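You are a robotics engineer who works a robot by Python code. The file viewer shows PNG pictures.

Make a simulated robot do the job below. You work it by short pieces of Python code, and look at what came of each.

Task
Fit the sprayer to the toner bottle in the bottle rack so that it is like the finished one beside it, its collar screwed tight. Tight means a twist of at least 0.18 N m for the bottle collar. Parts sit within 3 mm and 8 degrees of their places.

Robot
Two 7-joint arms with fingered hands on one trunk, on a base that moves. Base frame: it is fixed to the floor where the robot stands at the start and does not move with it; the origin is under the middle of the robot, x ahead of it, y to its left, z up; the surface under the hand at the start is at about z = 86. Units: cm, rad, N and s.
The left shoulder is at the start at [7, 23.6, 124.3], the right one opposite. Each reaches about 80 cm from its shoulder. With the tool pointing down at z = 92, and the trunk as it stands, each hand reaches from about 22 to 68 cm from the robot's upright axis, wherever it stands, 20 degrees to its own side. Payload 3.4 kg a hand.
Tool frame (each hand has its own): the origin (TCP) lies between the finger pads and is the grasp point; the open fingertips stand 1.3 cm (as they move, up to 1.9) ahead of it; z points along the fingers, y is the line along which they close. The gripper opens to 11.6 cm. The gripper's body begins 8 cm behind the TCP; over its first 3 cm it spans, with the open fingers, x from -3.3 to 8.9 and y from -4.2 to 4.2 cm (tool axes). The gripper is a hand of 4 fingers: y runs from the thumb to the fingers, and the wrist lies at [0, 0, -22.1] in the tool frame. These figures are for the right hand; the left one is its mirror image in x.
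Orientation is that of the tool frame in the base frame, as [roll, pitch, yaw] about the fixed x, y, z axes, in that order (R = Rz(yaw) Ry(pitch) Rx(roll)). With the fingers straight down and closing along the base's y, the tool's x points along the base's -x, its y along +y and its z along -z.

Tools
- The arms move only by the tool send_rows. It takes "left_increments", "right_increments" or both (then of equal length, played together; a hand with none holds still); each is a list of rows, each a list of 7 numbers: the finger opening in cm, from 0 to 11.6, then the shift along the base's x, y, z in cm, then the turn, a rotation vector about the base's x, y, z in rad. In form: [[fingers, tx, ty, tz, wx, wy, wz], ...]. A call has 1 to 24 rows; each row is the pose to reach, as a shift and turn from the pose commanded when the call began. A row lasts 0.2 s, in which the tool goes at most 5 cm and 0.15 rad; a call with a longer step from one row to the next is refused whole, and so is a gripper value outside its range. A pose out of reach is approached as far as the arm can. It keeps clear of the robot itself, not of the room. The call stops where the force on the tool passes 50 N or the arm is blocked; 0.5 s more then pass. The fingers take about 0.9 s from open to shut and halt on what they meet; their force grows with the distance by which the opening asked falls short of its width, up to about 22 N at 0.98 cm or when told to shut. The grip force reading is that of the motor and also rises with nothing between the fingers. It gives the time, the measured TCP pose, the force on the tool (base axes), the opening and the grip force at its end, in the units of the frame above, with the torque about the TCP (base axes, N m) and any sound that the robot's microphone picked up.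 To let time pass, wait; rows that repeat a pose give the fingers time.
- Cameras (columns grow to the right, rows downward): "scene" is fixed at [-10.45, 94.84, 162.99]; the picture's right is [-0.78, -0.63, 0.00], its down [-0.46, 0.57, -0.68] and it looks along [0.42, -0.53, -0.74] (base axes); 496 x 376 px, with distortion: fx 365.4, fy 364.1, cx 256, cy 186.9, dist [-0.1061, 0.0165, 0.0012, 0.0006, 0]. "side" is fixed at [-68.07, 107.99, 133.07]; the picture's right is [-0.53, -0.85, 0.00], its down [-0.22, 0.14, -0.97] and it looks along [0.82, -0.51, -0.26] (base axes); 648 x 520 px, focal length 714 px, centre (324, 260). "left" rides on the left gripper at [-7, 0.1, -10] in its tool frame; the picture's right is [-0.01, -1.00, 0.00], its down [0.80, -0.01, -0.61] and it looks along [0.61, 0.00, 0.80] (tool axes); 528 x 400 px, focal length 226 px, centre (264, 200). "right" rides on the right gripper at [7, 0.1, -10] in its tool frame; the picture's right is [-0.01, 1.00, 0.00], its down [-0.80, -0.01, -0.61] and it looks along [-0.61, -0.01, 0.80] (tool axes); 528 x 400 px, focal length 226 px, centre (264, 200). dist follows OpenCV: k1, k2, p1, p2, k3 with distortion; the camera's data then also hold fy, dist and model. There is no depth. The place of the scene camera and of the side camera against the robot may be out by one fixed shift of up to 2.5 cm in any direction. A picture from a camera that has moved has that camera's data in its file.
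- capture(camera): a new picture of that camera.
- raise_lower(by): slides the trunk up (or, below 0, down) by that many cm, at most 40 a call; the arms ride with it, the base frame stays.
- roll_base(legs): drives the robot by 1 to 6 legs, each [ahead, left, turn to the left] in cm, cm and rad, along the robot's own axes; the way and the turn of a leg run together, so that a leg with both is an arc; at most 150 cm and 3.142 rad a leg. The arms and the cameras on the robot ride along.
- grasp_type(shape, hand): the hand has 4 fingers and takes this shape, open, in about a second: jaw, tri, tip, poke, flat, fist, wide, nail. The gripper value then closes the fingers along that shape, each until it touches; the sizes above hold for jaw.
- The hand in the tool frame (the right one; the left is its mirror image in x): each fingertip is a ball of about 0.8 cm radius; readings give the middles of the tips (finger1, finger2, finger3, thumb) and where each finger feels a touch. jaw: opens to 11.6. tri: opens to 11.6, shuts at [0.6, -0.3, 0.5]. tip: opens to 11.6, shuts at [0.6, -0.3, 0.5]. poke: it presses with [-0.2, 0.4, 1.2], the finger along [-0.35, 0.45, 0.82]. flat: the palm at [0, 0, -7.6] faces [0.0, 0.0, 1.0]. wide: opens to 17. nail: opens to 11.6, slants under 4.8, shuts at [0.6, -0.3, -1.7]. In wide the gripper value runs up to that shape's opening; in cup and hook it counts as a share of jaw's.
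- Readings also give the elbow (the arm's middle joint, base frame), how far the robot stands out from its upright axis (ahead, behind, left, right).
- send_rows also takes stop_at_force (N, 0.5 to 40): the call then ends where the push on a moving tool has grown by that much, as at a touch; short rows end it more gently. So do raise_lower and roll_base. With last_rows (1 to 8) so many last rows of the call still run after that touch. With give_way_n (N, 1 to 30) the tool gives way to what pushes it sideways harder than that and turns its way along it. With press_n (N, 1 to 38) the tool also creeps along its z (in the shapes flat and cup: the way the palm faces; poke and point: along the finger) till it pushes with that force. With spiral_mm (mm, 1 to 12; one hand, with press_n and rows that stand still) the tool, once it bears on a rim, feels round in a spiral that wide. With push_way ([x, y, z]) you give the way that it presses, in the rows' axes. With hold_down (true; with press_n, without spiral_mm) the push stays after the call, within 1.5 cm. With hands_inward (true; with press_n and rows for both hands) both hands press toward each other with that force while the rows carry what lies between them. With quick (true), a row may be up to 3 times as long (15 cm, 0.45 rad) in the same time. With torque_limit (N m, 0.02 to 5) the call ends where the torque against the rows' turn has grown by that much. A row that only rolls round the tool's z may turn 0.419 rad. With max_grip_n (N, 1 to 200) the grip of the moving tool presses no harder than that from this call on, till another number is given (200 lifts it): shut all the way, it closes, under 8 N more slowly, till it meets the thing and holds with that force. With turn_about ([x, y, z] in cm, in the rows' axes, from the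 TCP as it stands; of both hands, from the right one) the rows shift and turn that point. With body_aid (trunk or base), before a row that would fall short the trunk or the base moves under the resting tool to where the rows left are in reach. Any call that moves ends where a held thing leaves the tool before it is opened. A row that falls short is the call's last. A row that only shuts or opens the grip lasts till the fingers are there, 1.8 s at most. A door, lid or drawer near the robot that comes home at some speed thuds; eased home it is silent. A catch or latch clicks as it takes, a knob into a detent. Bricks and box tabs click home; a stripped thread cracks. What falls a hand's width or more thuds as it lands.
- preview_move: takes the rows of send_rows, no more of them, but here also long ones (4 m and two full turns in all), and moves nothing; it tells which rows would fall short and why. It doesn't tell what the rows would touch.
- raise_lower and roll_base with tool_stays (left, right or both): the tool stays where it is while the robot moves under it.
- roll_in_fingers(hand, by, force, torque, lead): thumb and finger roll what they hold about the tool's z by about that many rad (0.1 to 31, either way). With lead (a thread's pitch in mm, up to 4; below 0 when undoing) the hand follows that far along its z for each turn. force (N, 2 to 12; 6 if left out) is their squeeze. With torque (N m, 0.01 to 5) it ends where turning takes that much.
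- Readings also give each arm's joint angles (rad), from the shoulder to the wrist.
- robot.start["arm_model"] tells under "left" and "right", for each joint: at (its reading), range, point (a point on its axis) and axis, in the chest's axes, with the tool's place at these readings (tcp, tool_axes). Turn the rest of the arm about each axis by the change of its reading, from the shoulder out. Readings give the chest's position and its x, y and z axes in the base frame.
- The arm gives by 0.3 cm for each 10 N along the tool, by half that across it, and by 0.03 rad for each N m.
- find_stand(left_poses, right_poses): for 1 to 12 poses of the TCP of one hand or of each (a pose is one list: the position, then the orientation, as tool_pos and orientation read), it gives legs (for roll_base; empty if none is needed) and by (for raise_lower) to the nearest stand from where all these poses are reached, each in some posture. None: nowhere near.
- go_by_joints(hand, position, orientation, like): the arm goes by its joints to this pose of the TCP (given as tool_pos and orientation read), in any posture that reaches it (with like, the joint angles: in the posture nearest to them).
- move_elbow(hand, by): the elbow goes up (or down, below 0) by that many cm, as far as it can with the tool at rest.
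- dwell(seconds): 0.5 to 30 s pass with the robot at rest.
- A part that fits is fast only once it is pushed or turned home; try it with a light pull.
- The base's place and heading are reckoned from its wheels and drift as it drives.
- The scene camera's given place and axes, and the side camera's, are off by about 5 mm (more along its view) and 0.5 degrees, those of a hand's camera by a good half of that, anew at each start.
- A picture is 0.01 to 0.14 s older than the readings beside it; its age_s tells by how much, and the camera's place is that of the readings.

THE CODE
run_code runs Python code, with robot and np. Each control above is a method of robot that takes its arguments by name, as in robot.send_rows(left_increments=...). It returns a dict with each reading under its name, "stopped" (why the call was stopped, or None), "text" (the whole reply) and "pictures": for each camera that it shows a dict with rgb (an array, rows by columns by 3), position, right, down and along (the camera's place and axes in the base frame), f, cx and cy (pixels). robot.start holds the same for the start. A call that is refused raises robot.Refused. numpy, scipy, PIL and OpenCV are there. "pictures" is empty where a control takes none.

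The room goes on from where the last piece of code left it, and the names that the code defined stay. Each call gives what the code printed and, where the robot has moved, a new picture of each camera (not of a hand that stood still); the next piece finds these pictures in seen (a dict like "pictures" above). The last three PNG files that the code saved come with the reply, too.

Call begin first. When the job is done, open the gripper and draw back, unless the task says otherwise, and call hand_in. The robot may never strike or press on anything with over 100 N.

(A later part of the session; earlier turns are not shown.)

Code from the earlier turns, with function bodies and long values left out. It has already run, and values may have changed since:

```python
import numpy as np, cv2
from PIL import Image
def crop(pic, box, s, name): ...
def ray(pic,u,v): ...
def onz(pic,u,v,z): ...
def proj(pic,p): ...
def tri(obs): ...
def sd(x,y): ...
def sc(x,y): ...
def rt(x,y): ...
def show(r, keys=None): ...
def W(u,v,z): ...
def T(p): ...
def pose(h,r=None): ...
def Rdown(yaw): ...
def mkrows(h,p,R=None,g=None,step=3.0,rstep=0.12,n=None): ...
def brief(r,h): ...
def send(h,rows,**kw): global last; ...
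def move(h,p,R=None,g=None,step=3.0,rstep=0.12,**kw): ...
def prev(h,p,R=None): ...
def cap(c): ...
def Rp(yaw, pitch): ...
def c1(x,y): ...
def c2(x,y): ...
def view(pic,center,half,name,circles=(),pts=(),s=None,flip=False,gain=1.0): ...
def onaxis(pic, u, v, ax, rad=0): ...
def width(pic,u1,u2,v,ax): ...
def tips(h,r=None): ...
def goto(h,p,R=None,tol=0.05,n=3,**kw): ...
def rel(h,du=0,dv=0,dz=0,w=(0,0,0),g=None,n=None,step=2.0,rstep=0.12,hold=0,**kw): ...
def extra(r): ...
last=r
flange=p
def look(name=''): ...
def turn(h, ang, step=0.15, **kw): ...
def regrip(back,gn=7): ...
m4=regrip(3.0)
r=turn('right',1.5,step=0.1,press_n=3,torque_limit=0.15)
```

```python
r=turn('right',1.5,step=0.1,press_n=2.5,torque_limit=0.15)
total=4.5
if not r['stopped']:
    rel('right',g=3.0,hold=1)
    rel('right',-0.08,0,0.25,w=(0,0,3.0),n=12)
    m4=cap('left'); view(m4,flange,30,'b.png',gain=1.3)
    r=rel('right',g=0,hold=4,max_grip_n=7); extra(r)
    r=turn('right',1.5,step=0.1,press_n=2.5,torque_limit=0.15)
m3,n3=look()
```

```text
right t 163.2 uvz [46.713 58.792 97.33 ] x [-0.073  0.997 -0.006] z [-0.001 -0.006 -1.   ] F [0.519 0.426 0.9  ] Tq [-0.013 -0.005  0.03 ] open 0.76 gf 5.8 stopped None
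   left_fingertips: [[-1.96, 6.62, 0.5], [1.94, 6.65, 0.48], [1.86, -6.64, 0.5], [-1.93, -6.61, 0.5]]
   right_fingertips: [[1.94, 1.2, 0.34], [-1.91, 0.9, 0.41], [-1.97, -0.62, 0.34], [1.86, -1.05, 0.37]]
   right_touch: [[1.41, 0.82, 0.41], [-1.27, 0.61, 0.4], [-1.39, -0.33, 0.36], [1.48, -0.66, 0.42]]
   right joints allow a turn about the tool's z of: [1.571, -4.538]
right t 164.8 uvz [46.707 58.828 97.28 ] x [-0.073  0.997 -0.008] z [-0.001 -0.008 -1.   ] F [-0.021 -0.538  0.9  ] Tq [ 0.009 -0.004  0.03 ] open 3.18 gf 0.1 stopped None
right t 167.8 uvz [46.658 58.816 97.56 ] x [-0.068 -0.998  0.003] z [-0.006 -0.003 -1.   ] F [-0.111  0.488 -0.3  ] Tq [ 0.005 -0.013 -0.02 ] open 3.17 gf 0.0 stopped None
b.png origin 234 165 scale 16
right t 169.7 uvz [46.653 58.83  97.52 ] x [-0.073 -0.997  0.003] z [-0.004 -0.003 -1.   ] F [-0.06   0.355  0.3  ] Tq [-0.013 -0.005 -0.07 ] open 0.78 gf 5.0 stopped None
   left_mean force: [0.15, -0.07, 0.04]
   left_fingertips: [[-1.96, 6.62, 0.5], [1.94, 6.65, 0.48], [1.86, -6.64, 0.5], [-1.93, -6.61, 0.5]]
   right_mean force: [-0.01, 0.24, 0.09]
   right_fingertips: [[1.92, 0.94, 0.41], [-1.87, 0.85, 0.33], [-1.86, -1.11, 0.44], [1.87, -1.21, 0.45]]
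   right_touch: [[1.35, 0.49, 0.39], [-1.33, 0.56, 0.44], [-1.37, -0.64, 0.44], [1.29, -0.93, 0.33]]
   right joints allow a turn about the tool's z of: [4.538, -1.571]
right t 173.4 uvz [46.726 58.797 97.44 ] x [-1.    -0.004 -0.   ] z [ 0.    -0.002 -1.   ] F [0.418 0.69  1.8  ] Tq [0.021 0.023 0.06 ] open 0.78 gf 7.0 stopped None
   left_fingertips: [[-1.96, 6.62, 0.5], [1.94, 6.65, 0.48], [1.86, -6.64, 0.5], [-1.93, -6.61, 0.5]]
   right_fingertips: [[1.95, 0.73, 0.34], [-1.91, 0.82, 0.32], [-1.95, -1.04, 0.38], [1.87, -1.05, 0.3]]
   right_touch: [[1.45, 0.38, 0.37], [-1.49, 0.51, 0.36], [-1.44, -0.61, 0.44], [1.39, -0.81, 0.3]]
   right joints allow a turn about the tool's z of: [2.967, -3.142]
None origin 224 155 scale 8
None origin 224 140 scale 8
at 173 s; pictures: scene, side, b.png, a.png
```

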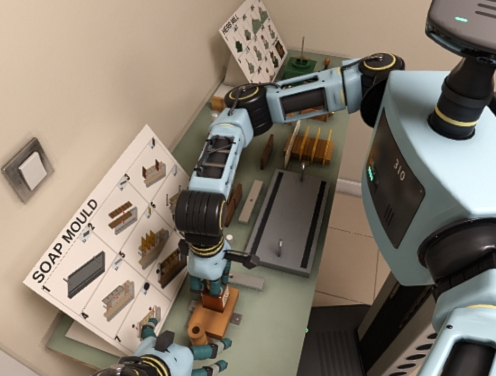

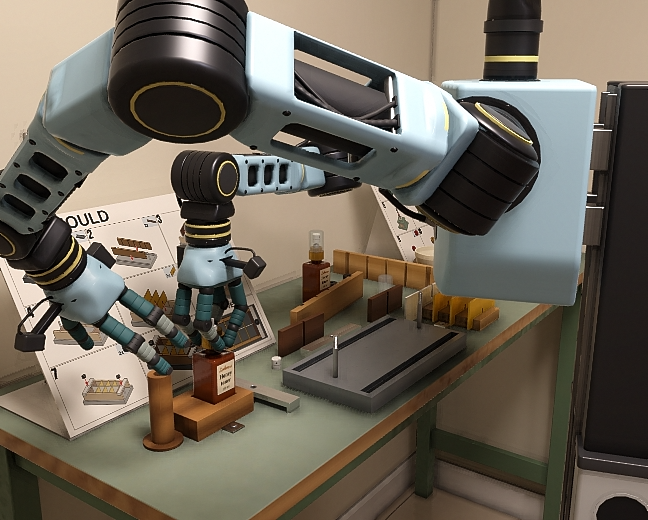

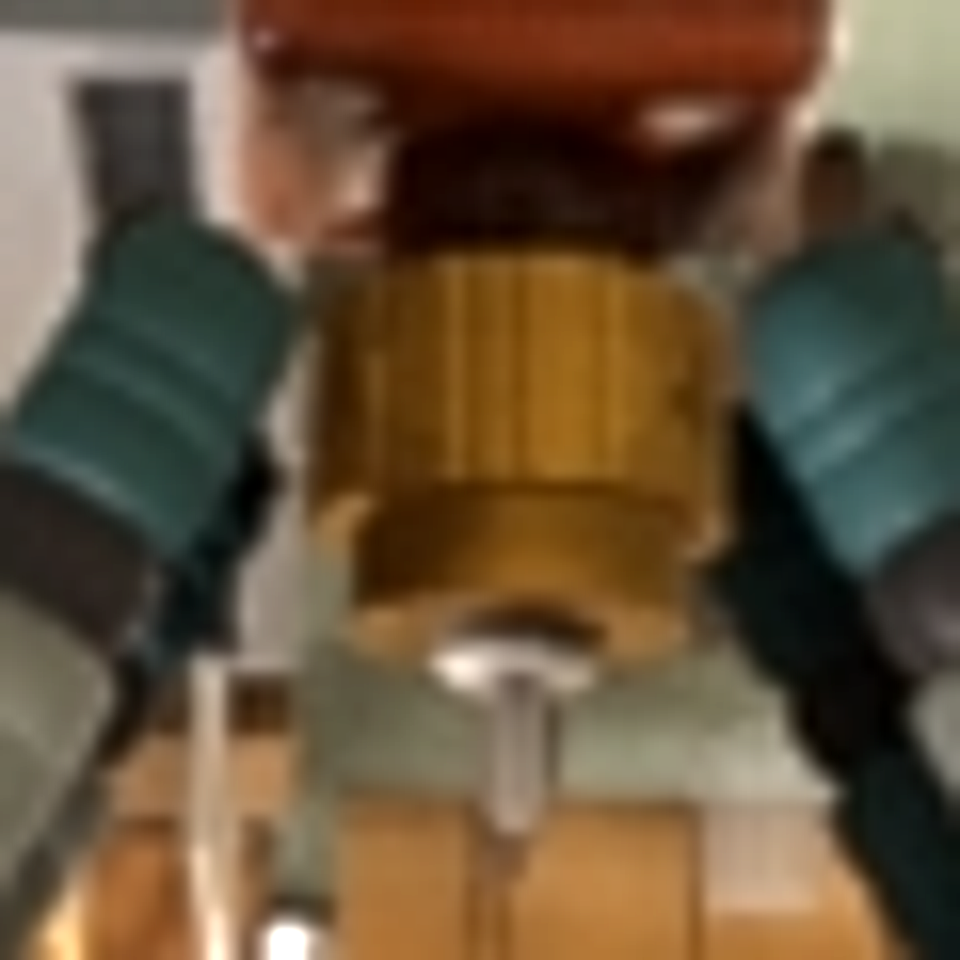

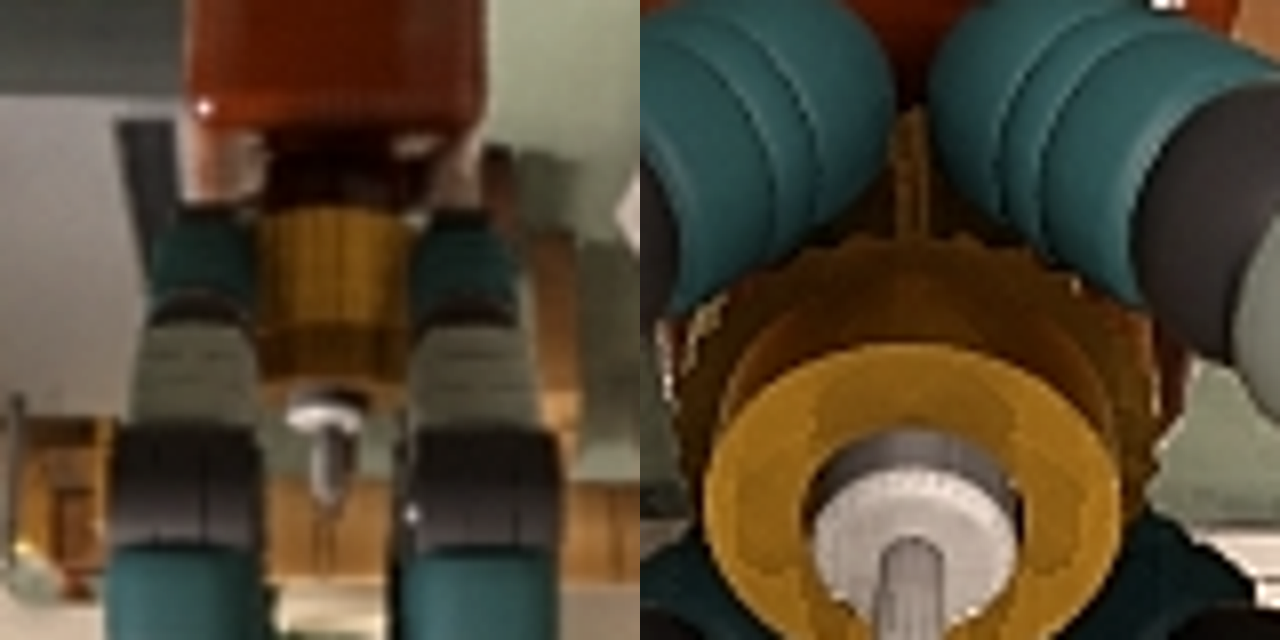

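```python
total=6.0
def quiet_turn(ang,**kw):
    n=int(np.ceil(abs(ang)/0.125))
    r=rel('right',w=(0,0,-ang),n=n,**kw); return r
def yaw(h='right'):
    x=T(pose(h)[1].as_matrix()[:,0]); return np.arctan2(x[1],x[0])%(2*np.pi)
r=quiet_turn(1.5,press_n=2.5,torque_limit=0.15); total+=1.5
for i in range(2):
    if r['stopped']: break
    rel('right',g=3.0,hold=1)
    rel('right',0,0,97.5-0.1*i-pose('right')[0][2],w=(0,0,3.0),n=12)
    m4=cap('left'); view(m4,flange,30,'b.png',gain=1.3)
    r=rel('right',g=0,hold=4,max_grip_n=7)
    y0=yaw()
    r=quiet_turn(3.0,press_n=2.5,torque_limit=0.15); total+=y0-yaw()
    print('total',total)
extra(r)
m3,n3=look()
```

```text
right t 176.3 uvz [46.687 58.76  97.46 ] x [-0.073  0.997 -0.007] z [-0.    -0.007 -1.   ] F [ 2.03  -0.359  1.5  ] Tq [0.013 0.005 0.01 ] open 0.78 gf 6.5 stopped None
right t 177.6 uvz [46.655 58.785 97.41 ] x [-0.073  0.997 -0.007] z [-0.    -0.007 -1.   ] F [ 0.233 -0.214  0.7  ] Tq [-0.01   0.026  0.01 ] open 3.17 gf 0.1 stopped None
right t 180.5 uvz [46.686 58.683 97.26 ] x [-0.067 -0.998  0.   ] z [ 0.001 -0.    -1.   ] F [ 0.701  0.344 -0.2  ] Tq [-0.01   0.026  0.01 ] open 3.16 gf 0.1 stopped None
b.png origin 234 165 scale 16
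right t 182.8 uvz [46.635 58.838 97.34 ] x [-0.07  -0.998 -0.001] z [-0.003  0.001 -1.   ] F [-0.101  0.264 -0.1  ] Tq [-0.018  0.008 -0.02 ] open 1.01 gf 5.1 stopped None
right t 188.2 uvz [46.698 58.733 97.07 ] x [-0.067  0.998 -0.005] z [-0.003 -0.005 -1.   ] F [ 1.521 -1.008  1.4  ] Tq [ 0.011 -0.049  0.05 ] open 0.94 gf 6.7 stopped None
total 10.504185307179586
right t 189.7 uvz [46.663 58.902 97.01 ] x [-0.07   0.998 -0.004] z [-0.003 -0.004 -1.   ] F [-0.173 -0.142  0.2  ] Tq [ 0.    0.   -0.01] open 2.96 gf 0.0 stopped None
right t 192.7 uvz [46.672 58.799 97.47 ] x [-0.069 -0.998  0.003] z [-0.003 -0.003 -1.   ] F [0.651 0.476 0.3  ] Tq [ 0.    0.   -0.03] open 2.96 gf 0.2 stopped None
b.png origin 234 165 scale 16
right t 194.7 uvz [46.59  58.836 97.38 ] x [-0.07  -0.998  0.004] z [ 0.    -0.004 -1.   ] F [ 0.527 -0.783 -0.1  ] Tq [ 0.014 -0.017 -0.04 ] open 0.37 gf 5.4 stopped None
right t 199.7 uvz [46.667 58.714 97.14 ] x [-0.487  0.874 -0.003] z [-0.003 -0.005 -1.   ] F [ 1.055 -0.581 -0.4  ] Tq [-0.022 -0.001  0.08 ] open 0.25 gf 6.8 stopped stopped in row 22 (right hand): the torque grew by the amount asked; the commanded pose is now the measured one
total 13.067370614359172
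   left_fingertips: [[-1.96, 6.62, 0.5], [1.94, 6.65, 0.48], [1.86, -6.64, 0.5], [-1.93, -6.61, 0.5]]
   right_fingertips: [[1.91, 0.75, 0.34], [-1.9, 1.09, 0.44], [-1.85, -0.74, 0.47], [1.98, -0.58, 0.44]]
   right_touch: [[1.42, 0.5, 0.31], [-1.41, 0.75, 0.37], [-1.4, -0.58, 0.36], [1.5, -0.41, 0.46]]
   right joints allow a turn about the tool's z of: [1.92, -4.189]
   stopped in row 22 (right hand): the torque grew by the amount asked; the commanded pose is now the measured one
None origin 224 155 scale 8
None origin 224 140 scale 8
at 200 s; pictures: scene, right, side, b.png, a.png
```

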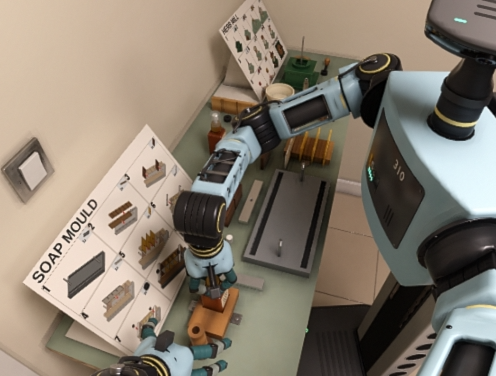

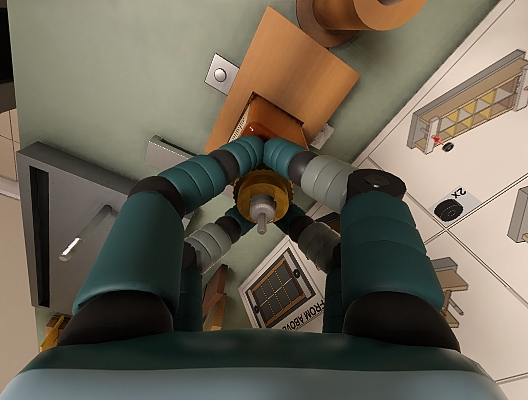

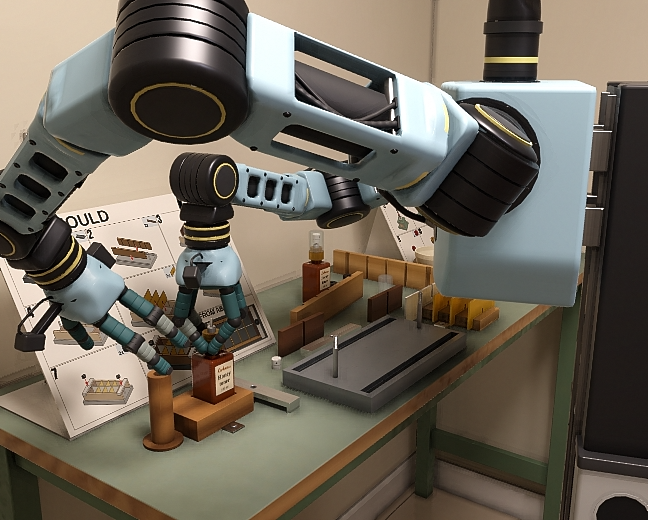

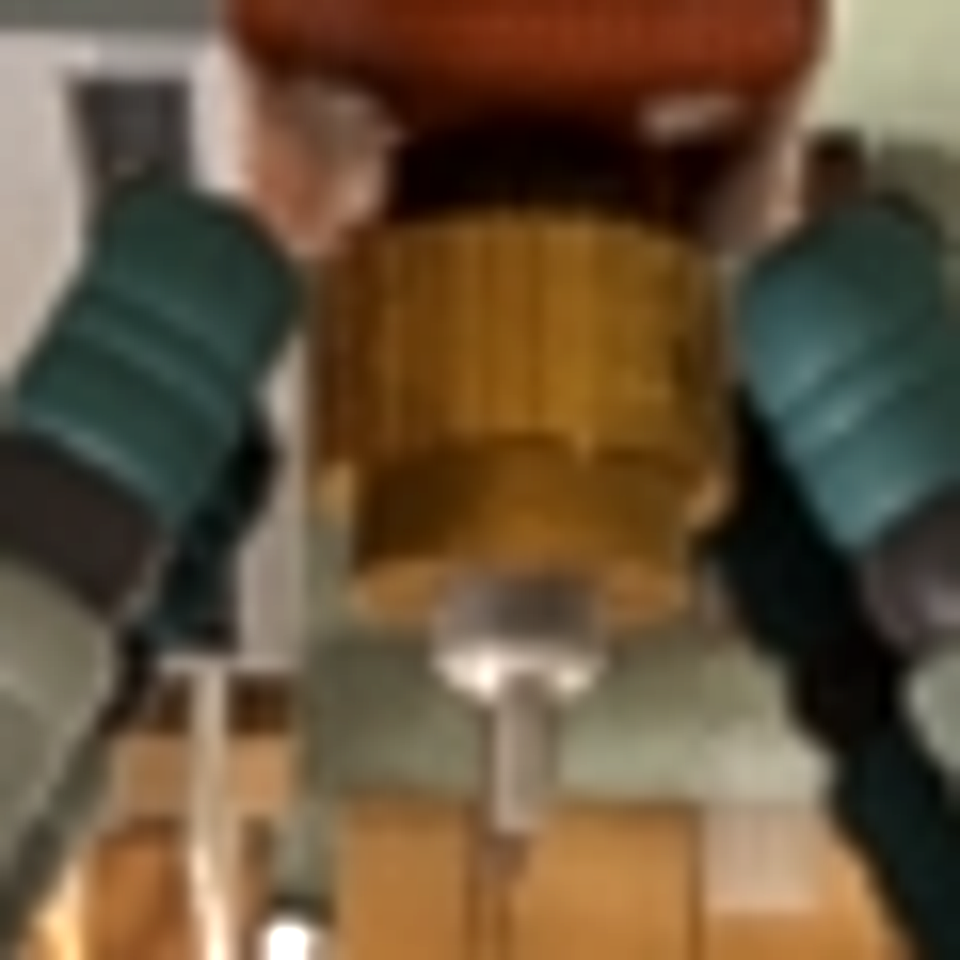

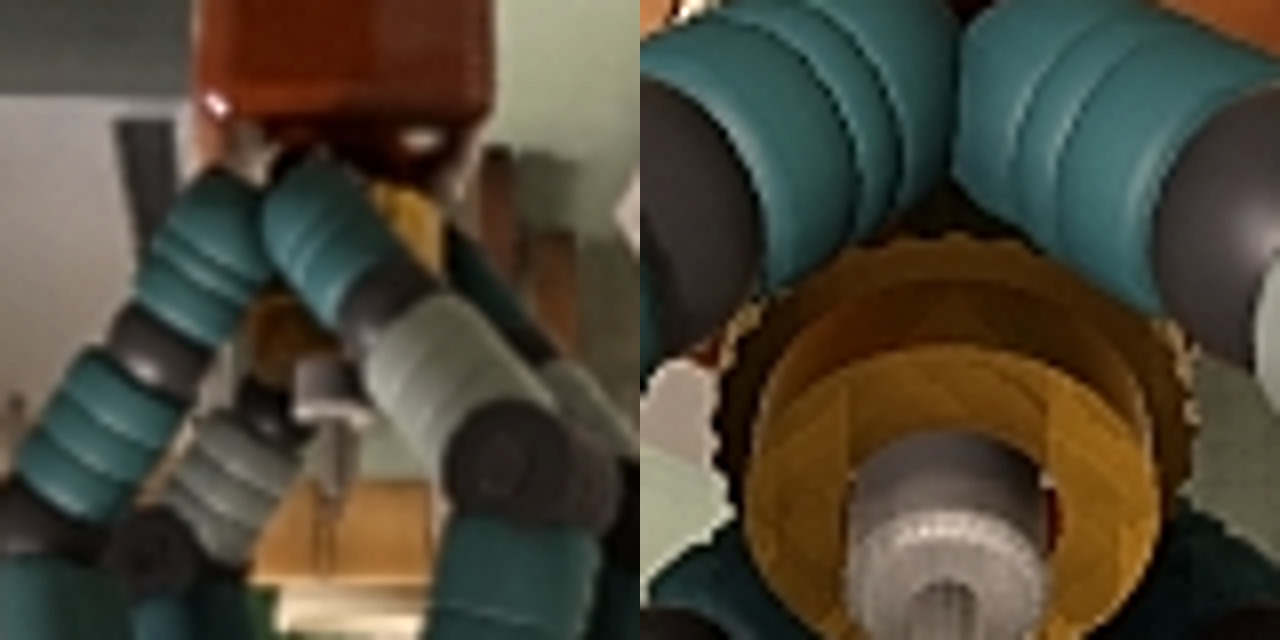

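```python
print('elbow',T(np.array(last['right_elbow'])))
def tq(n=4):
    global last
    v=[]
    for i in range(n):
        last=robot.dwell(seconds=0.5); v.append(last['right_wrist_torque'][2])
        if 'sound' in last['text'] or 'hear' in last['text']: print(last['text'])
    return np.mean(v),v
r=rel('right',g=0,hold=3,max_grip_n=14); extra(r)
print('tq',tq())
for i in range(6):
    r=rel('right',w=(0,0,-0.05),n=2,hold=1)
    t,v=tq(3); print(i,'yaw',round(yaw(),3),'tq',round(t,3),v, last['right_fingertips'])
    if t>0.22: break
m3,n3=look()
```

```text
elbow [ 45.574  28.504 112.83 ]
right t 200.5 uvz [46.68  58.719 97.11 ] x [-0.487  0.874 -0.005] z [-0.002 -0.007 -1.   ] F [ 0.841 -0.814 -0.4  ] Tq [ 0.011 -0.049  0.09 ] open 0.28 gf 14.3 stopped None
   left_mean force: [0.06, -0.15, -0.16]
   left_fingertips: [[-1.96, 6.62, 0.5], [1.94, 6.65, 0.48], [1.86, -6.64, 0.5], [-1.93, -6.61, 0.5]]
   right_mean force: [1.21, 0.52, 0.03]
   right_fingertips: [[1.88, 0.75, 0.21], [-1.91, 0.9, 0.47], [-1.93, -0.65, 0.24], [1.91, -0.36, 0.29]]
   right_touch: [[1.49, 0.4, 0.29], [-1.37, 0.63, 0.43], [-1.44, -0.46, 0.27], -]
   right joints allow a turn about the tool's z of: [1.92, -4.189]
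tq (np.float64(0.085), [0.06, 0.13, 0.07, 0.08])
right t 203.4 uvz [46.647 58.668 97.1  ] x [-0.447  0.895 -0.003] z [-0.003 -0.005 -1.   ] F [2.784 0.838 0.9  ] Tq [-0.06  -0.061  0.14 ] open 0.22 gf 14.3 stopped None
0 yaw 2.034 tq 0.19 [0.18, 0.23, 0.16] [[1.91, 0.52, 0.19], [-1.91, 0.9, 0.47], [-1.93, -0.65, 0.24], [1.97, -0.15, 0.2]]
right t 205.8 uvz [46.799 58.764 97.1  ] x [-0.402  0.916 -0.001] z [-0.003 -0.002 -1.   ] F [ 1.451 -0.429  1.7  ] Tq [-0.087 -0.049  0.2  ] open 0.21 gf 13.9 stopped None
1 yaw 1.984 tq 0.237 [0.23, 0.24, 0.24] [[1.91, 0.52, 0.19], [-1.91, 0.9, 0.47], [-1.93, -0.65, 0.24], [1.97, -0.15, 0.2]]
None origin 224 155 scale 8
None origin 224 140 scale 8
at 207 s; pictures: scene, right, side, a.png
```

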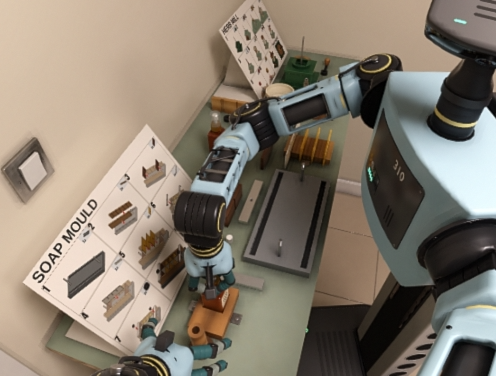

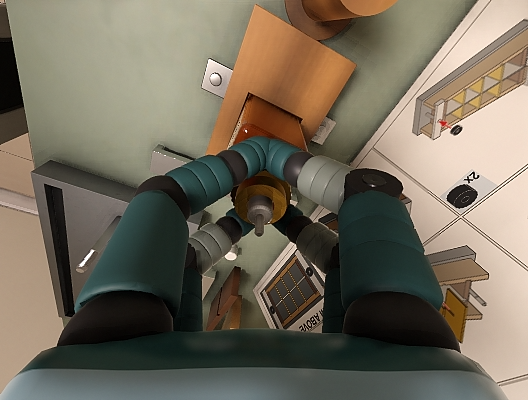

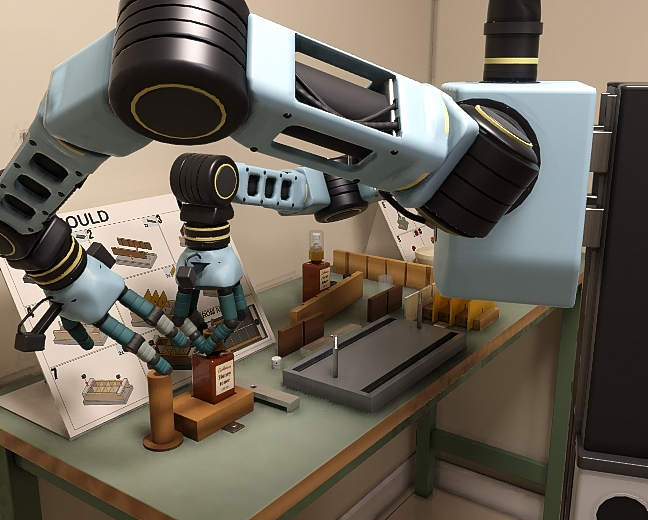

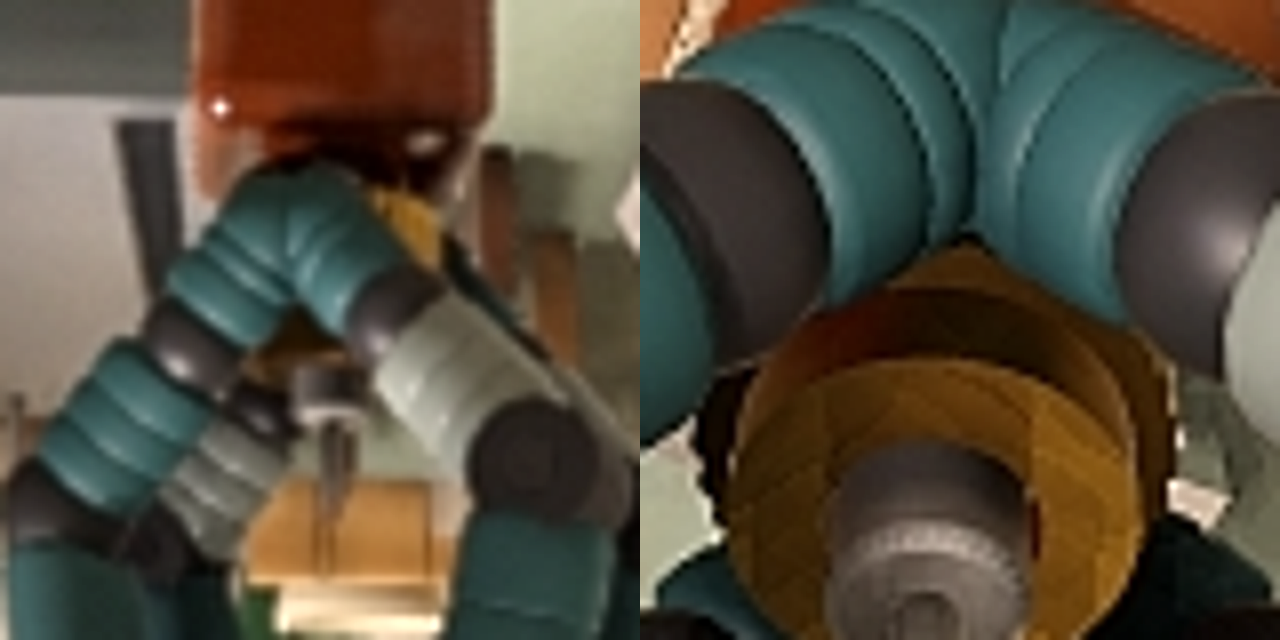

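```python
for i in range(4):
    r=rel('right',w=(0,0,-0.04),n=2,hold=1); 
    t,v=tq(4); print(i,'yaw',round(yaw(),3),'tq',round(t,3),v)
    if t>0.28: break
extra(last)
m3,n3=look()
```

```text
right t 208.0 uvz [46.843 58.789 97.08 ] x [-0.368  0.93  -0.004] z [-0.001 -0.005 -1.   ] F [ 1.807 -0.369  2.   ] Tq [-0.092 -0.035  0.25 ] open 0.21 gf 13.6 stopped None
0 yaw 1.946 tq 0.255 [0.2, 0.27, 0.28, 0.27]
right t 210.8 uvz [46.816 58.779 97.08 ] x [-0.333  0.943 -0.001] z [-0.002 -0.002 -1.   ] F [ 2.294 -0.258  0.5  ] Tq [-0.113 -0.081  0.28 ] open 0.21 gf 14.0 stopped None
1 yaw 1.909 tq 0.265 [0.27, 0.24, 0.28, 0.27]
right t 213.6 uvz [46.799 58.764 97.09 ] x [-0.297  0.955 -0.004] z [-0.003 -0.005 -1.   ] F [ 2.881 -1.396  0.4  ] Tq [-0.091 -0.058  0.23 ] open 0.17 gf 14.1 stopped None
2 yaw 1.864 tq 0.132 [0.17, 0.16, 0.11, 0.09]
right t 217.3 uvz [46.697 58.755 97.08 ] x [-0.255  0.967 -0.005] z [-0.006 -0.007 -1.   ] F [ 1.012 -1.657  0.9  ] Tq [-0.031  0.003  0.21 ] open 0.1 gf 14.2 stopped None
3 yaw 1.829 tq 0.192 [0.19, 0.19, 0.19, 0.2]
   left_mean force: [0.0, -0.15, 0.28]
   left_fingertips: [[-1.96, 6.62, 0.5], [1.94, 6.65, 0.48], [1.86, -6.64, 0.5], [-1.93, -6.61, 0.5]]
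   right_mean force: [1.43, -0.85, -0.12]
   right_fingertips: [[1.91, 0.52, 0.19], [-1.9, 0.43, 0.19], [-1.89, -0.45, 0.23], [2.19, -0.19, 0.19]]
   right_touch: [[1.66, 0.36, 0.25], [-1.34, 0.36, 0.25], [-1.41, -0.34, 0.18], -]
None origin 224 155 scale 8
None origin 224 140 scale 8
at 219 s; pictures: scene, right, side, a.png
```

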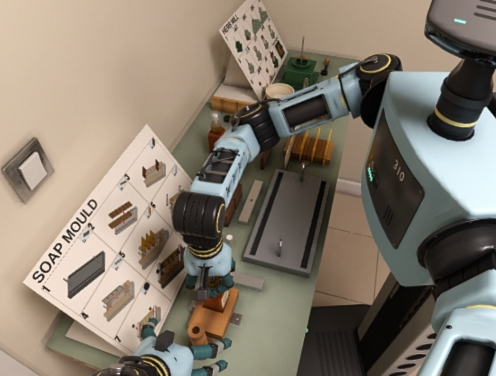

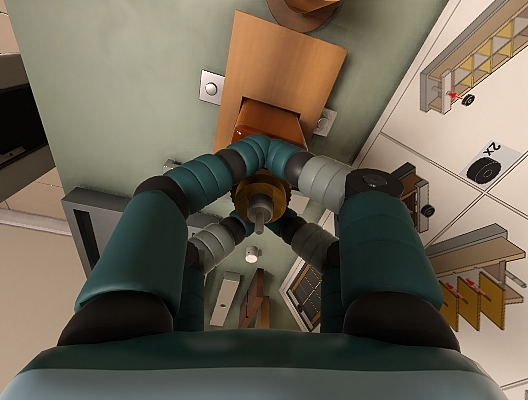

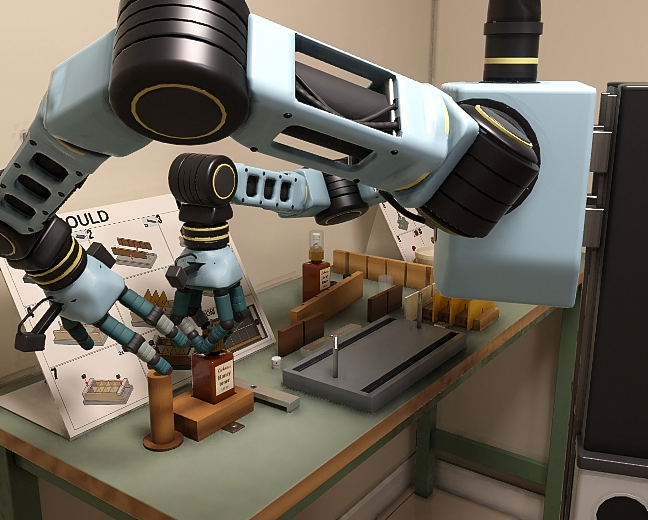

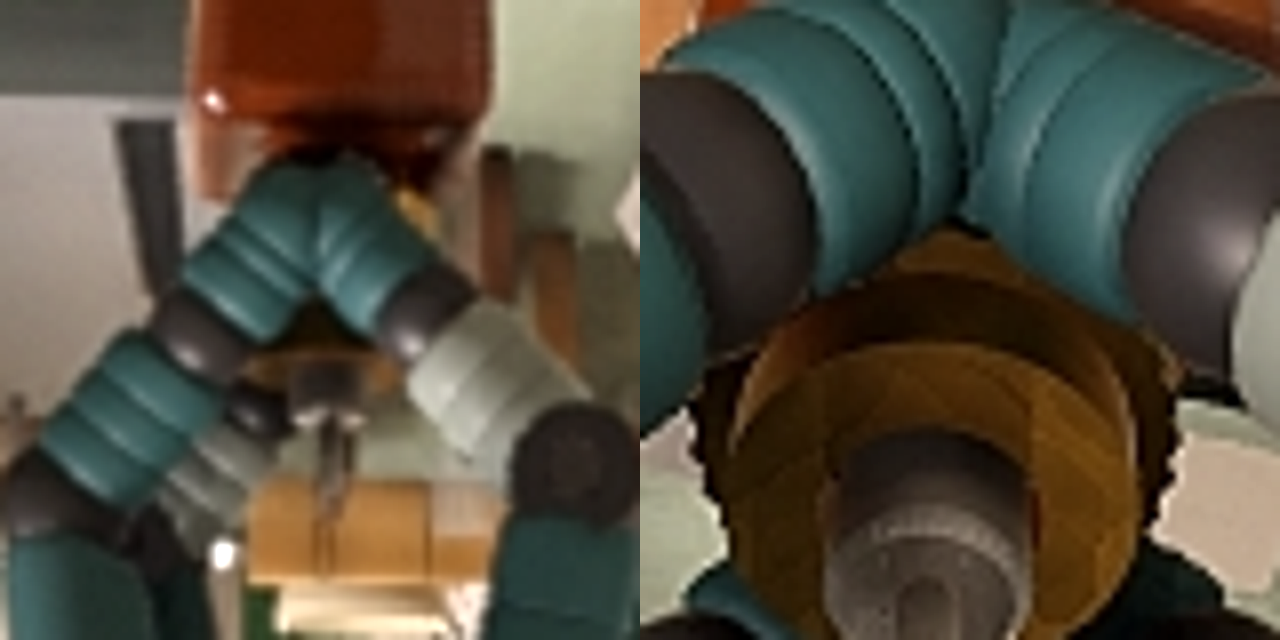

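```python
KNOWN=('clock','_tool_pos','_orientation','_wrist_','_opening','_finger_force','_shape','_joint angles','_elbow','trunk travel','robot x','stands out','chest ','_fingertips','_touch','mean force','joints allow')
def odd(r):
    for l in r['text'].split('\n'):
        if not any(b in l.split(':')[0] for b in KNOWN) and not l.startswith('stopped'): print('  !!',l)
_brief=brief
def brief(r,h):
    _brief(r,h); odd(r)
odd(r)
rel('right',g=3.2,hold=1)
rel('right',0,0,0.1,w=(0,0,np.pi-yaw()),n=6)
last=robot.move_elbow(hand='right',by=8); brief(last,'right'); print(T(np.array(last['right_elbow'])))
m5=cap('left'); n5=cap('right')
view(m5,flange,30,'b.png',gain=1.3)
view(n5,(264,185),45,'a.png',gain=1.3);
```

```text
right t 220.8 uvz [46.757 58.816 97.   ] x [-0.251  0.968 -0.005] z [-0.006 -0.007 -1.   ] F [0.  0.  0.5] Tq [-0.015  0.04  -0.03 ] open 3.34 gf 0.1 stopped None
right t 222.6 uvz [46.795 58.755 97.23 ] x [-1.     0.    -0.005] z [ 0.005 -0.002 -1.   ] F [ 0.406 -0.072 -0.7  ] Tq [-0.049 -0.011 -0.01 ] open 3.27 gf 0.0 stopped None
right t 223.8 uvz [46.771 58.701 97.27 ] x [-1.     0.003 -0.005] z [ 0.005 -0.002 -1.   ] F [0.153 0.589 0.3  ] Tq [-0.005  0.013  0.03 ] open 3.27 gf 0.1 stopped None
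[ 48.201  28.722 123.67 ]
b.png origin 234 164 scale 16
a.png origin 219 140 scale 11
at 224 s; pictures: scene, right, side, b.png, a.png
```

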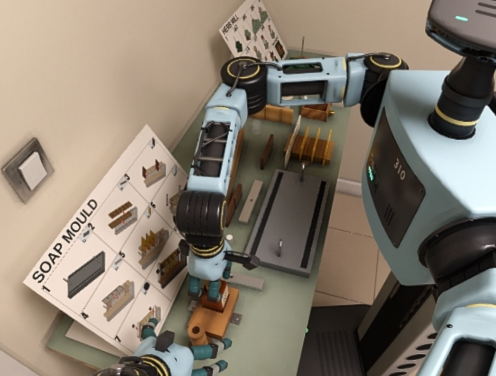

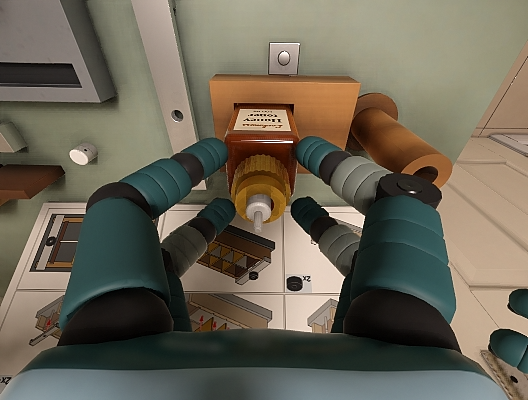

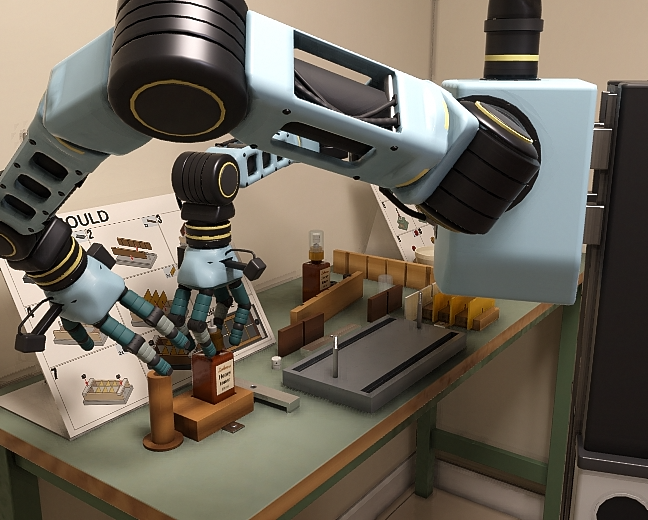

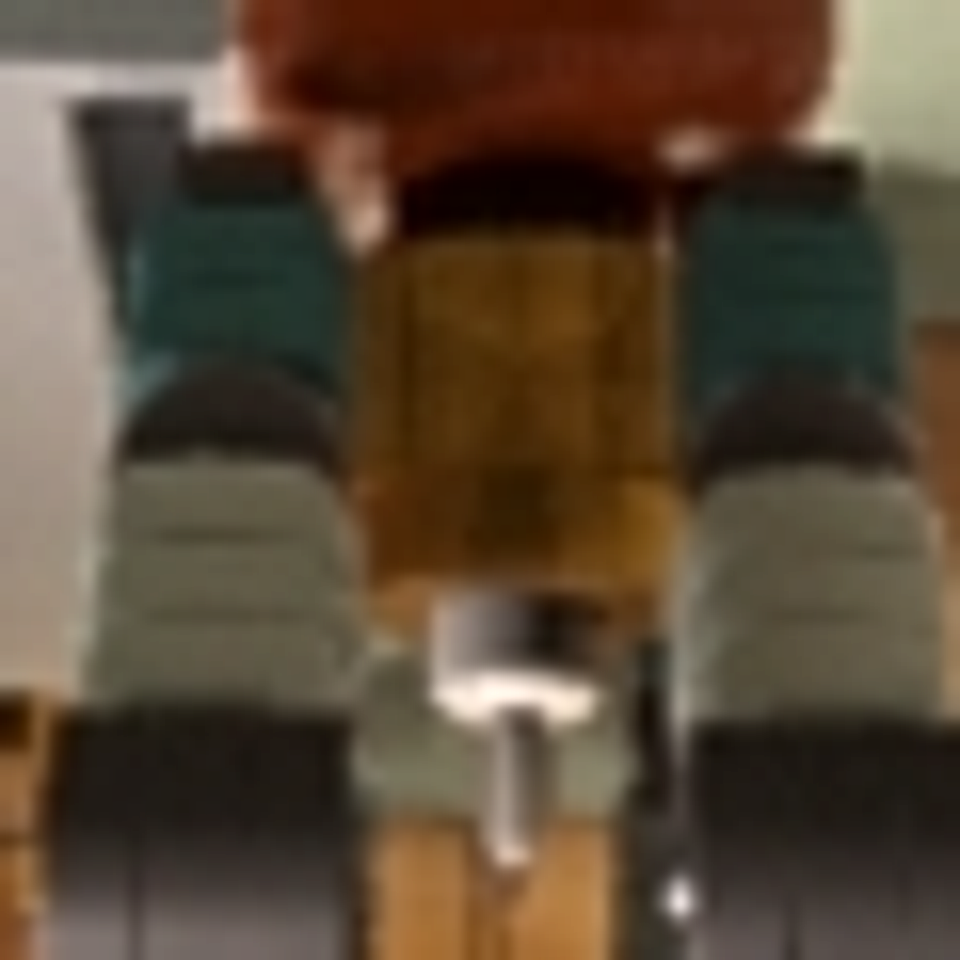

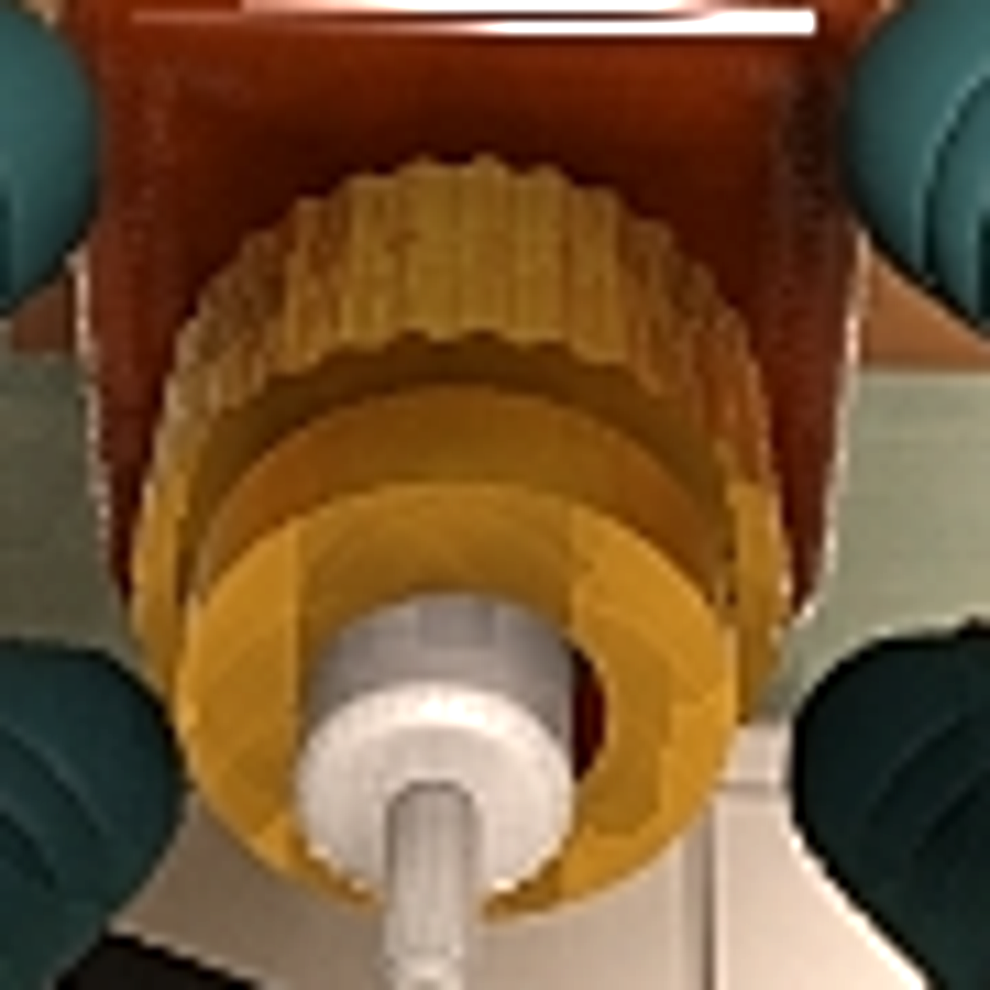

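```python
rel('right',-0.03,-0.03,0)
r=rel('right',g=0,hold=5,max_grip_n=8); extra(r)
def tq(n=4):
    global last
    v=[]
    for i in range(n):
        last=robot.dwell(seconds=0.5); v.append(last['right_wrist_torque'][2]); odd(last)
    return np.mean(v),v
ims=[]; logs=[]
for i in range(8):
    if i: r=rel('right',w=(0,0,-0.04),n=2)
    t,v=tq(2); pic=cap('right'); logs.append((yaw(),t,pic))
    print(i,'yaw',round(yaw(),3),'tq',round(t,3),v, last['right_fingertips'])
    ims.append(view(pic,(264,165),(40,45),None,gain=1.3,s=5))
    if t>0.235: break
while len(ims)<8: ims.append(ims[0]*0)
Image.fromarray(np.vstack([np.hstack(ims[:4]),np.hstack(ims[4:])])).save('a.png')
```

```text
right t 224.3 uvz [46.769 58.745 97.36 ] x [-1.     0.003 -0.005] z [ 0.005 -0.002 -1.   ] F [ 0.153  0.589 -0.1  ] Tq [ 0.002 -0.045  0.01 ] open 3.27 gf 0.1 stopped None
right t 226.9 uvz [46.685 58.706 97.21 ] x [-1.     0.003 -0.005] z [ 0.005 -0.002 -1.   ] F [-0.072 -0.406 -0.4  ] Tq [-0.022 -0.001  0.02 ] open 0.59 gf 6.0 stopped None
   left_mean force: [0.07, 0.08, -0.03]
   left_fingertips: [[-1.96, 6.62, 0.5], [1.94, 6.65, 0.48], [1.86, -6.64, 0.5], [-1.93, -6.61, 0.5]]
   right_mean force: [0.11, 0.2, 0.06]
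   right_fingertips: [[1.9, 0.71, 0.34], [-1.88, 0.99, 0.4], [-1.91, -1.24, 0.41], [1.89, -0.83, 0.32]]
   right_touch: [[1.29, 0.4, 0.43], [-1.4, 0.69, 0.33], [-1.3, -0.98, 0.42], [1.39, -0.59, 0.46]]
   right joints allow a turn about the tool's z of: [2.793, -3.142]
0 yaw 3.138 tq 0.005 [0.0, 0.01] [[1.9, 0.71, 0.34], [-1.88, 0.99, 0.4], [-1.91, -1.24, 0.41], [1.89, -0.83, 0.32]]
None origin 224 120 scale 5
right t 229.0 uvz [46.698 58.832 97.16 ] x [-0.999  0.044 -0.004] z [ 0.004 -0.005 -1.   ] F [ 0.214  0.233 -0.2  ] Tq [ 0.009 -0.004  0.07 ] open 0.61 gf 6.0 stopped None
1 yaw 3.098 tq 0.045 [0.04, 0.05] [[1.9, 0.71, 0.34], [-1.88, 0.99, 0.4], [-1.91, -1.24, 0.41], [1.89, -0.83, 0.32]]
None origin 224 120 scale 5
right t 231.0 uvz [46.648 58.744 97.15 ] x [-0.997  0.079 -0.004] z [ 0.003 -0.008 -1.   ] F [-0.047  2.102 -0.4  ] Tq [ 0.029 -0.057  0.08 ] open 0.51 gf 8.1 stopped None
2 yaw 3.06 tq 0.035 [0.03, 0.04] [[1.89, 0.64, 0.44], [-1.88, 0.99, 0.4], [-1.93, -1.14, 0.32], [1.92, -0.8, 0.37]]
None origin 224 120 scale 5
right t 232.8 uvz [46.679 58.741 97.13 ] x [-0.993  0.119  0.001] z [-0.001 -0.001 -1.   ] F [0.246 1.533 0.3  ] Tq [-0.017 -0.014  0.14 ] open 0.55 gf 8.5 stopped None
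3 yaw 3.02 tq 0.1 [0.1, 0.1] [[1.89, 0.65, 0.41], [-1.88, 0.99, 0.4], [-1.93, -1.14, 0.32], [1.96, -0.78, 0.33]]
None origin 224 120 scale 5
right t 234.5 uvz [46.692 58.769 97.12 ] x [-0.987  0.161 -0.002] z [ 0.001 -0.005 -1.   ] F [ 0.643  1.684 -0.7  ] Tq [-0.003 -0.031  0.17 ] open 0.54 gf 7.9 stopped None
4 yaw 2.982 tq 0.135 [0.13, 0.14] [[1.88, 0.44, 0.33], [-1.88, 0.99, 0.4], [-1.93, -1.14, 0.32], [1.94, -0.7, 0.35]]
None origin 224 120 scale 5
right t 236.7 uvz [46.703 58.72  97.18 ] x [-0.98   0.198 -0.005] z [ 0.003 -0.008 -1.   ] F [0.804 1.065 0.   ] Tq [ 0.003 -0.067  0.19 ] open 0.51 gf 7.7 stopped None
5 yaw 2.942 tq 0.19 [0.19, 0.19] [[1.88, 0.44, 0.33], [-1.88, 0.99, 0.4], [-1.91, -1.0, 0.3], [1.94, -0.7, 0.35]]
None origin 224 120 scale 5
right t 238.7 uvz [46.684 58.728 97.2  ] x [-0.972  0.236 -0.003] z [ 0.003 -0.001 -1.   ] F [ 2.02  -0.136 -0.2  ] Tq [ 0.016 -0.062  0.25 ] open 0.54 gf 7.7 stopped None
6 yaw 2.902 tq 0.24 [0.24, 0.24] [[1.88, 0.44, 0.33], [-1.88, 0.99, 0.4], [-1.91, -1.0, 0.3], [1.94, -0.7, 0.35]]
None origin 224 120 scale 5
at 240 s; pictures: scene, right, side, a.png
```

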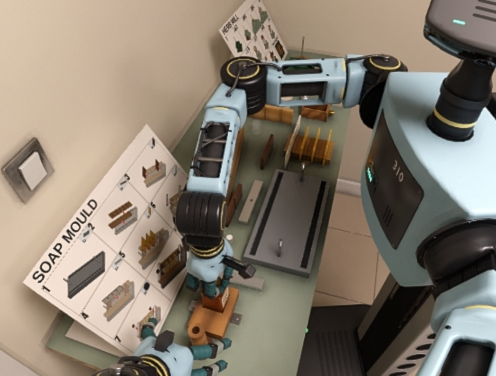

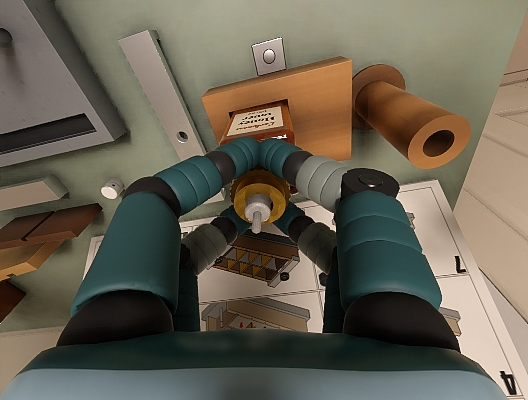

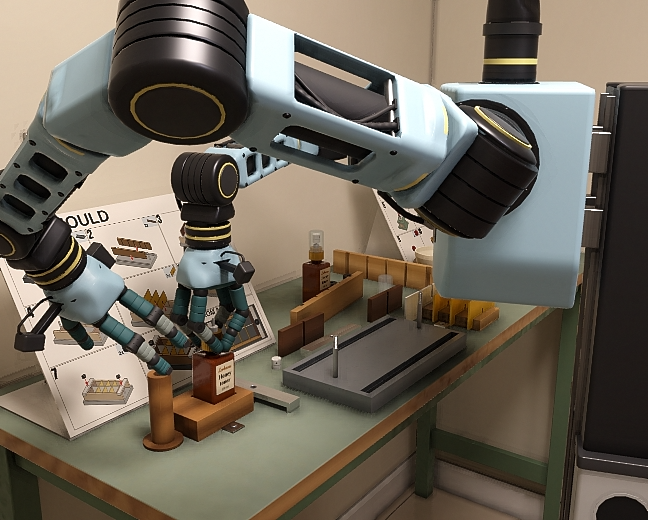

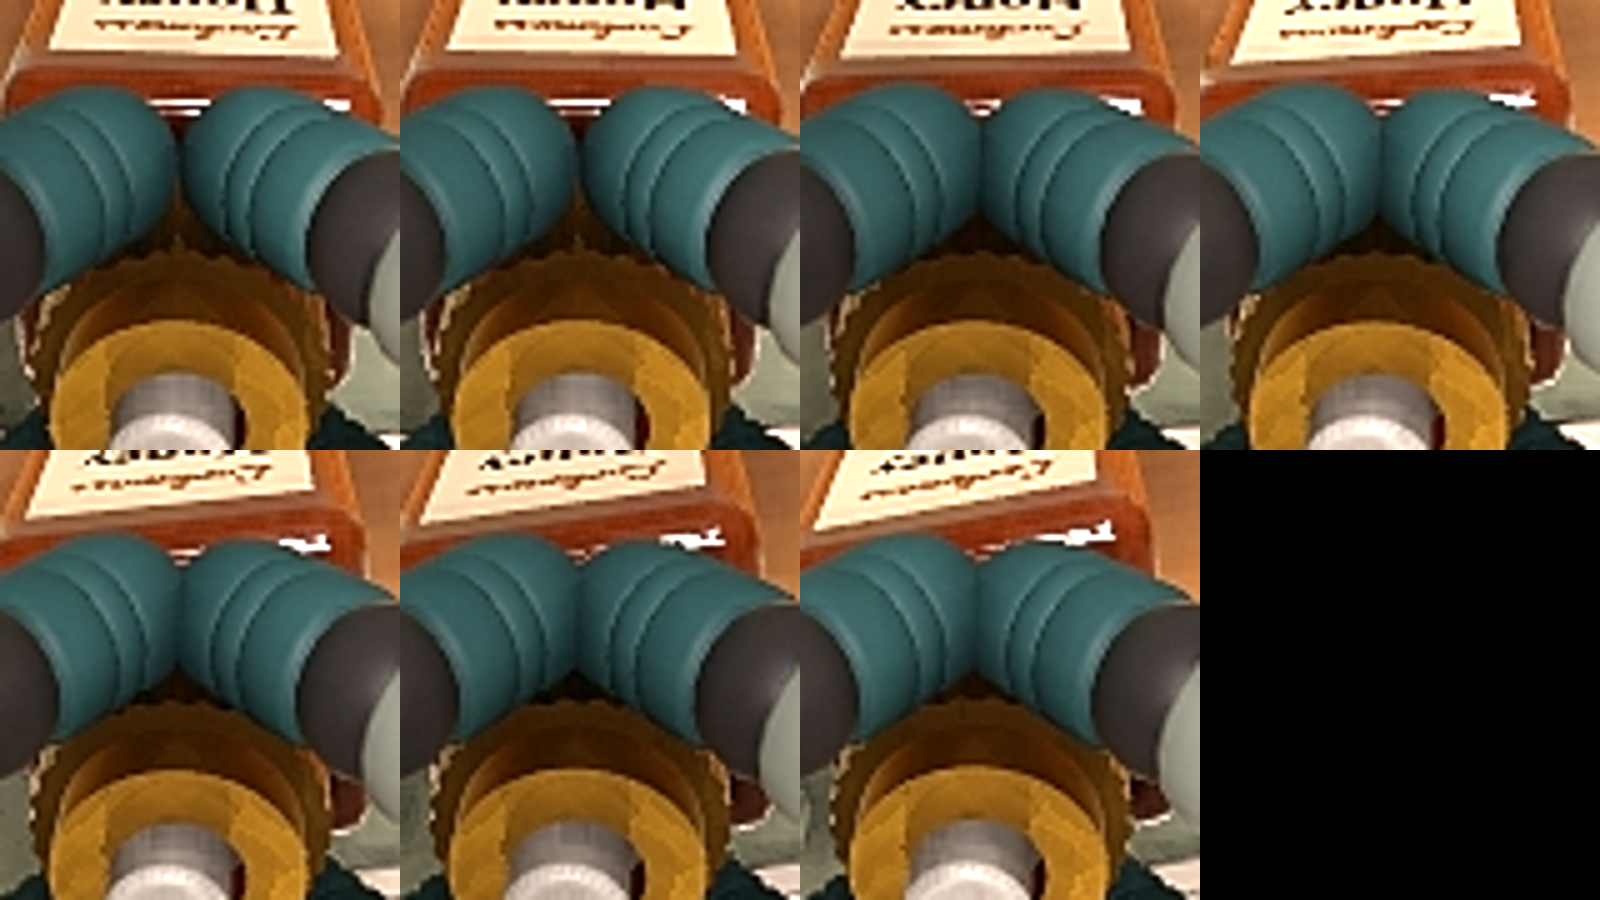

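```python
r=rel('right',w=(0,0,-0.04),n=2)
t,v=tq(4); print('yaw',round(yaw(),3),'tq',round(t,3),v)
rel('right',g=3.2,hold=1)
rel('right',0,0,0.05,w=(0,0,np.pi-yaw()),n=4)
n6=cap('right')
a=view(n5,(264,175),(35,35),None,gain=1.3,s=11); b=view(n6,(264,175),(35,35),None,gain=1.3,s=11)
Image.fromarray(np.hstack([a,b])).save('a.png')
```

```text
right t 240.6 uvz [46.693 58.746 97.2  ] x [-0.962  0.274 -0.005] z [ 0.002 -0.01  -1.   ] F [ 1.888 -0.186 -0.3  ] Tq [-0.015 -0.059  0.28 ] open 0.52 gf 8.1 stopped None
yaw 2.864 tq 0.282 [0.29, 0.3, 0.29, 0.25]
right t 244.4 uvz [46.621 58.734 97.22 ] x [-0.959  0.283 -0.002] z [-0.001 -0.01  -1.   ] F [ 0.346  0.284 -0.7  ] Tq [-0.003 -0.031  0.01 ] open 3.12 gf 0.1 stopped None
right t 245.7 uvz [46.624 58.788 97.32 ] x [-1.    -0.005  0.001] z [-0.001 -0.006 -1.   ] F [ 0.121 -0.711 -0.1  ] Tq [-0.018  0.008  0.02 ] open 3.12 gf 0.1 stopped None
None origin 229 140 scale 11
None origin 229 140 scale 11
at 246 s; pictures: scene, right, side, a.png
```

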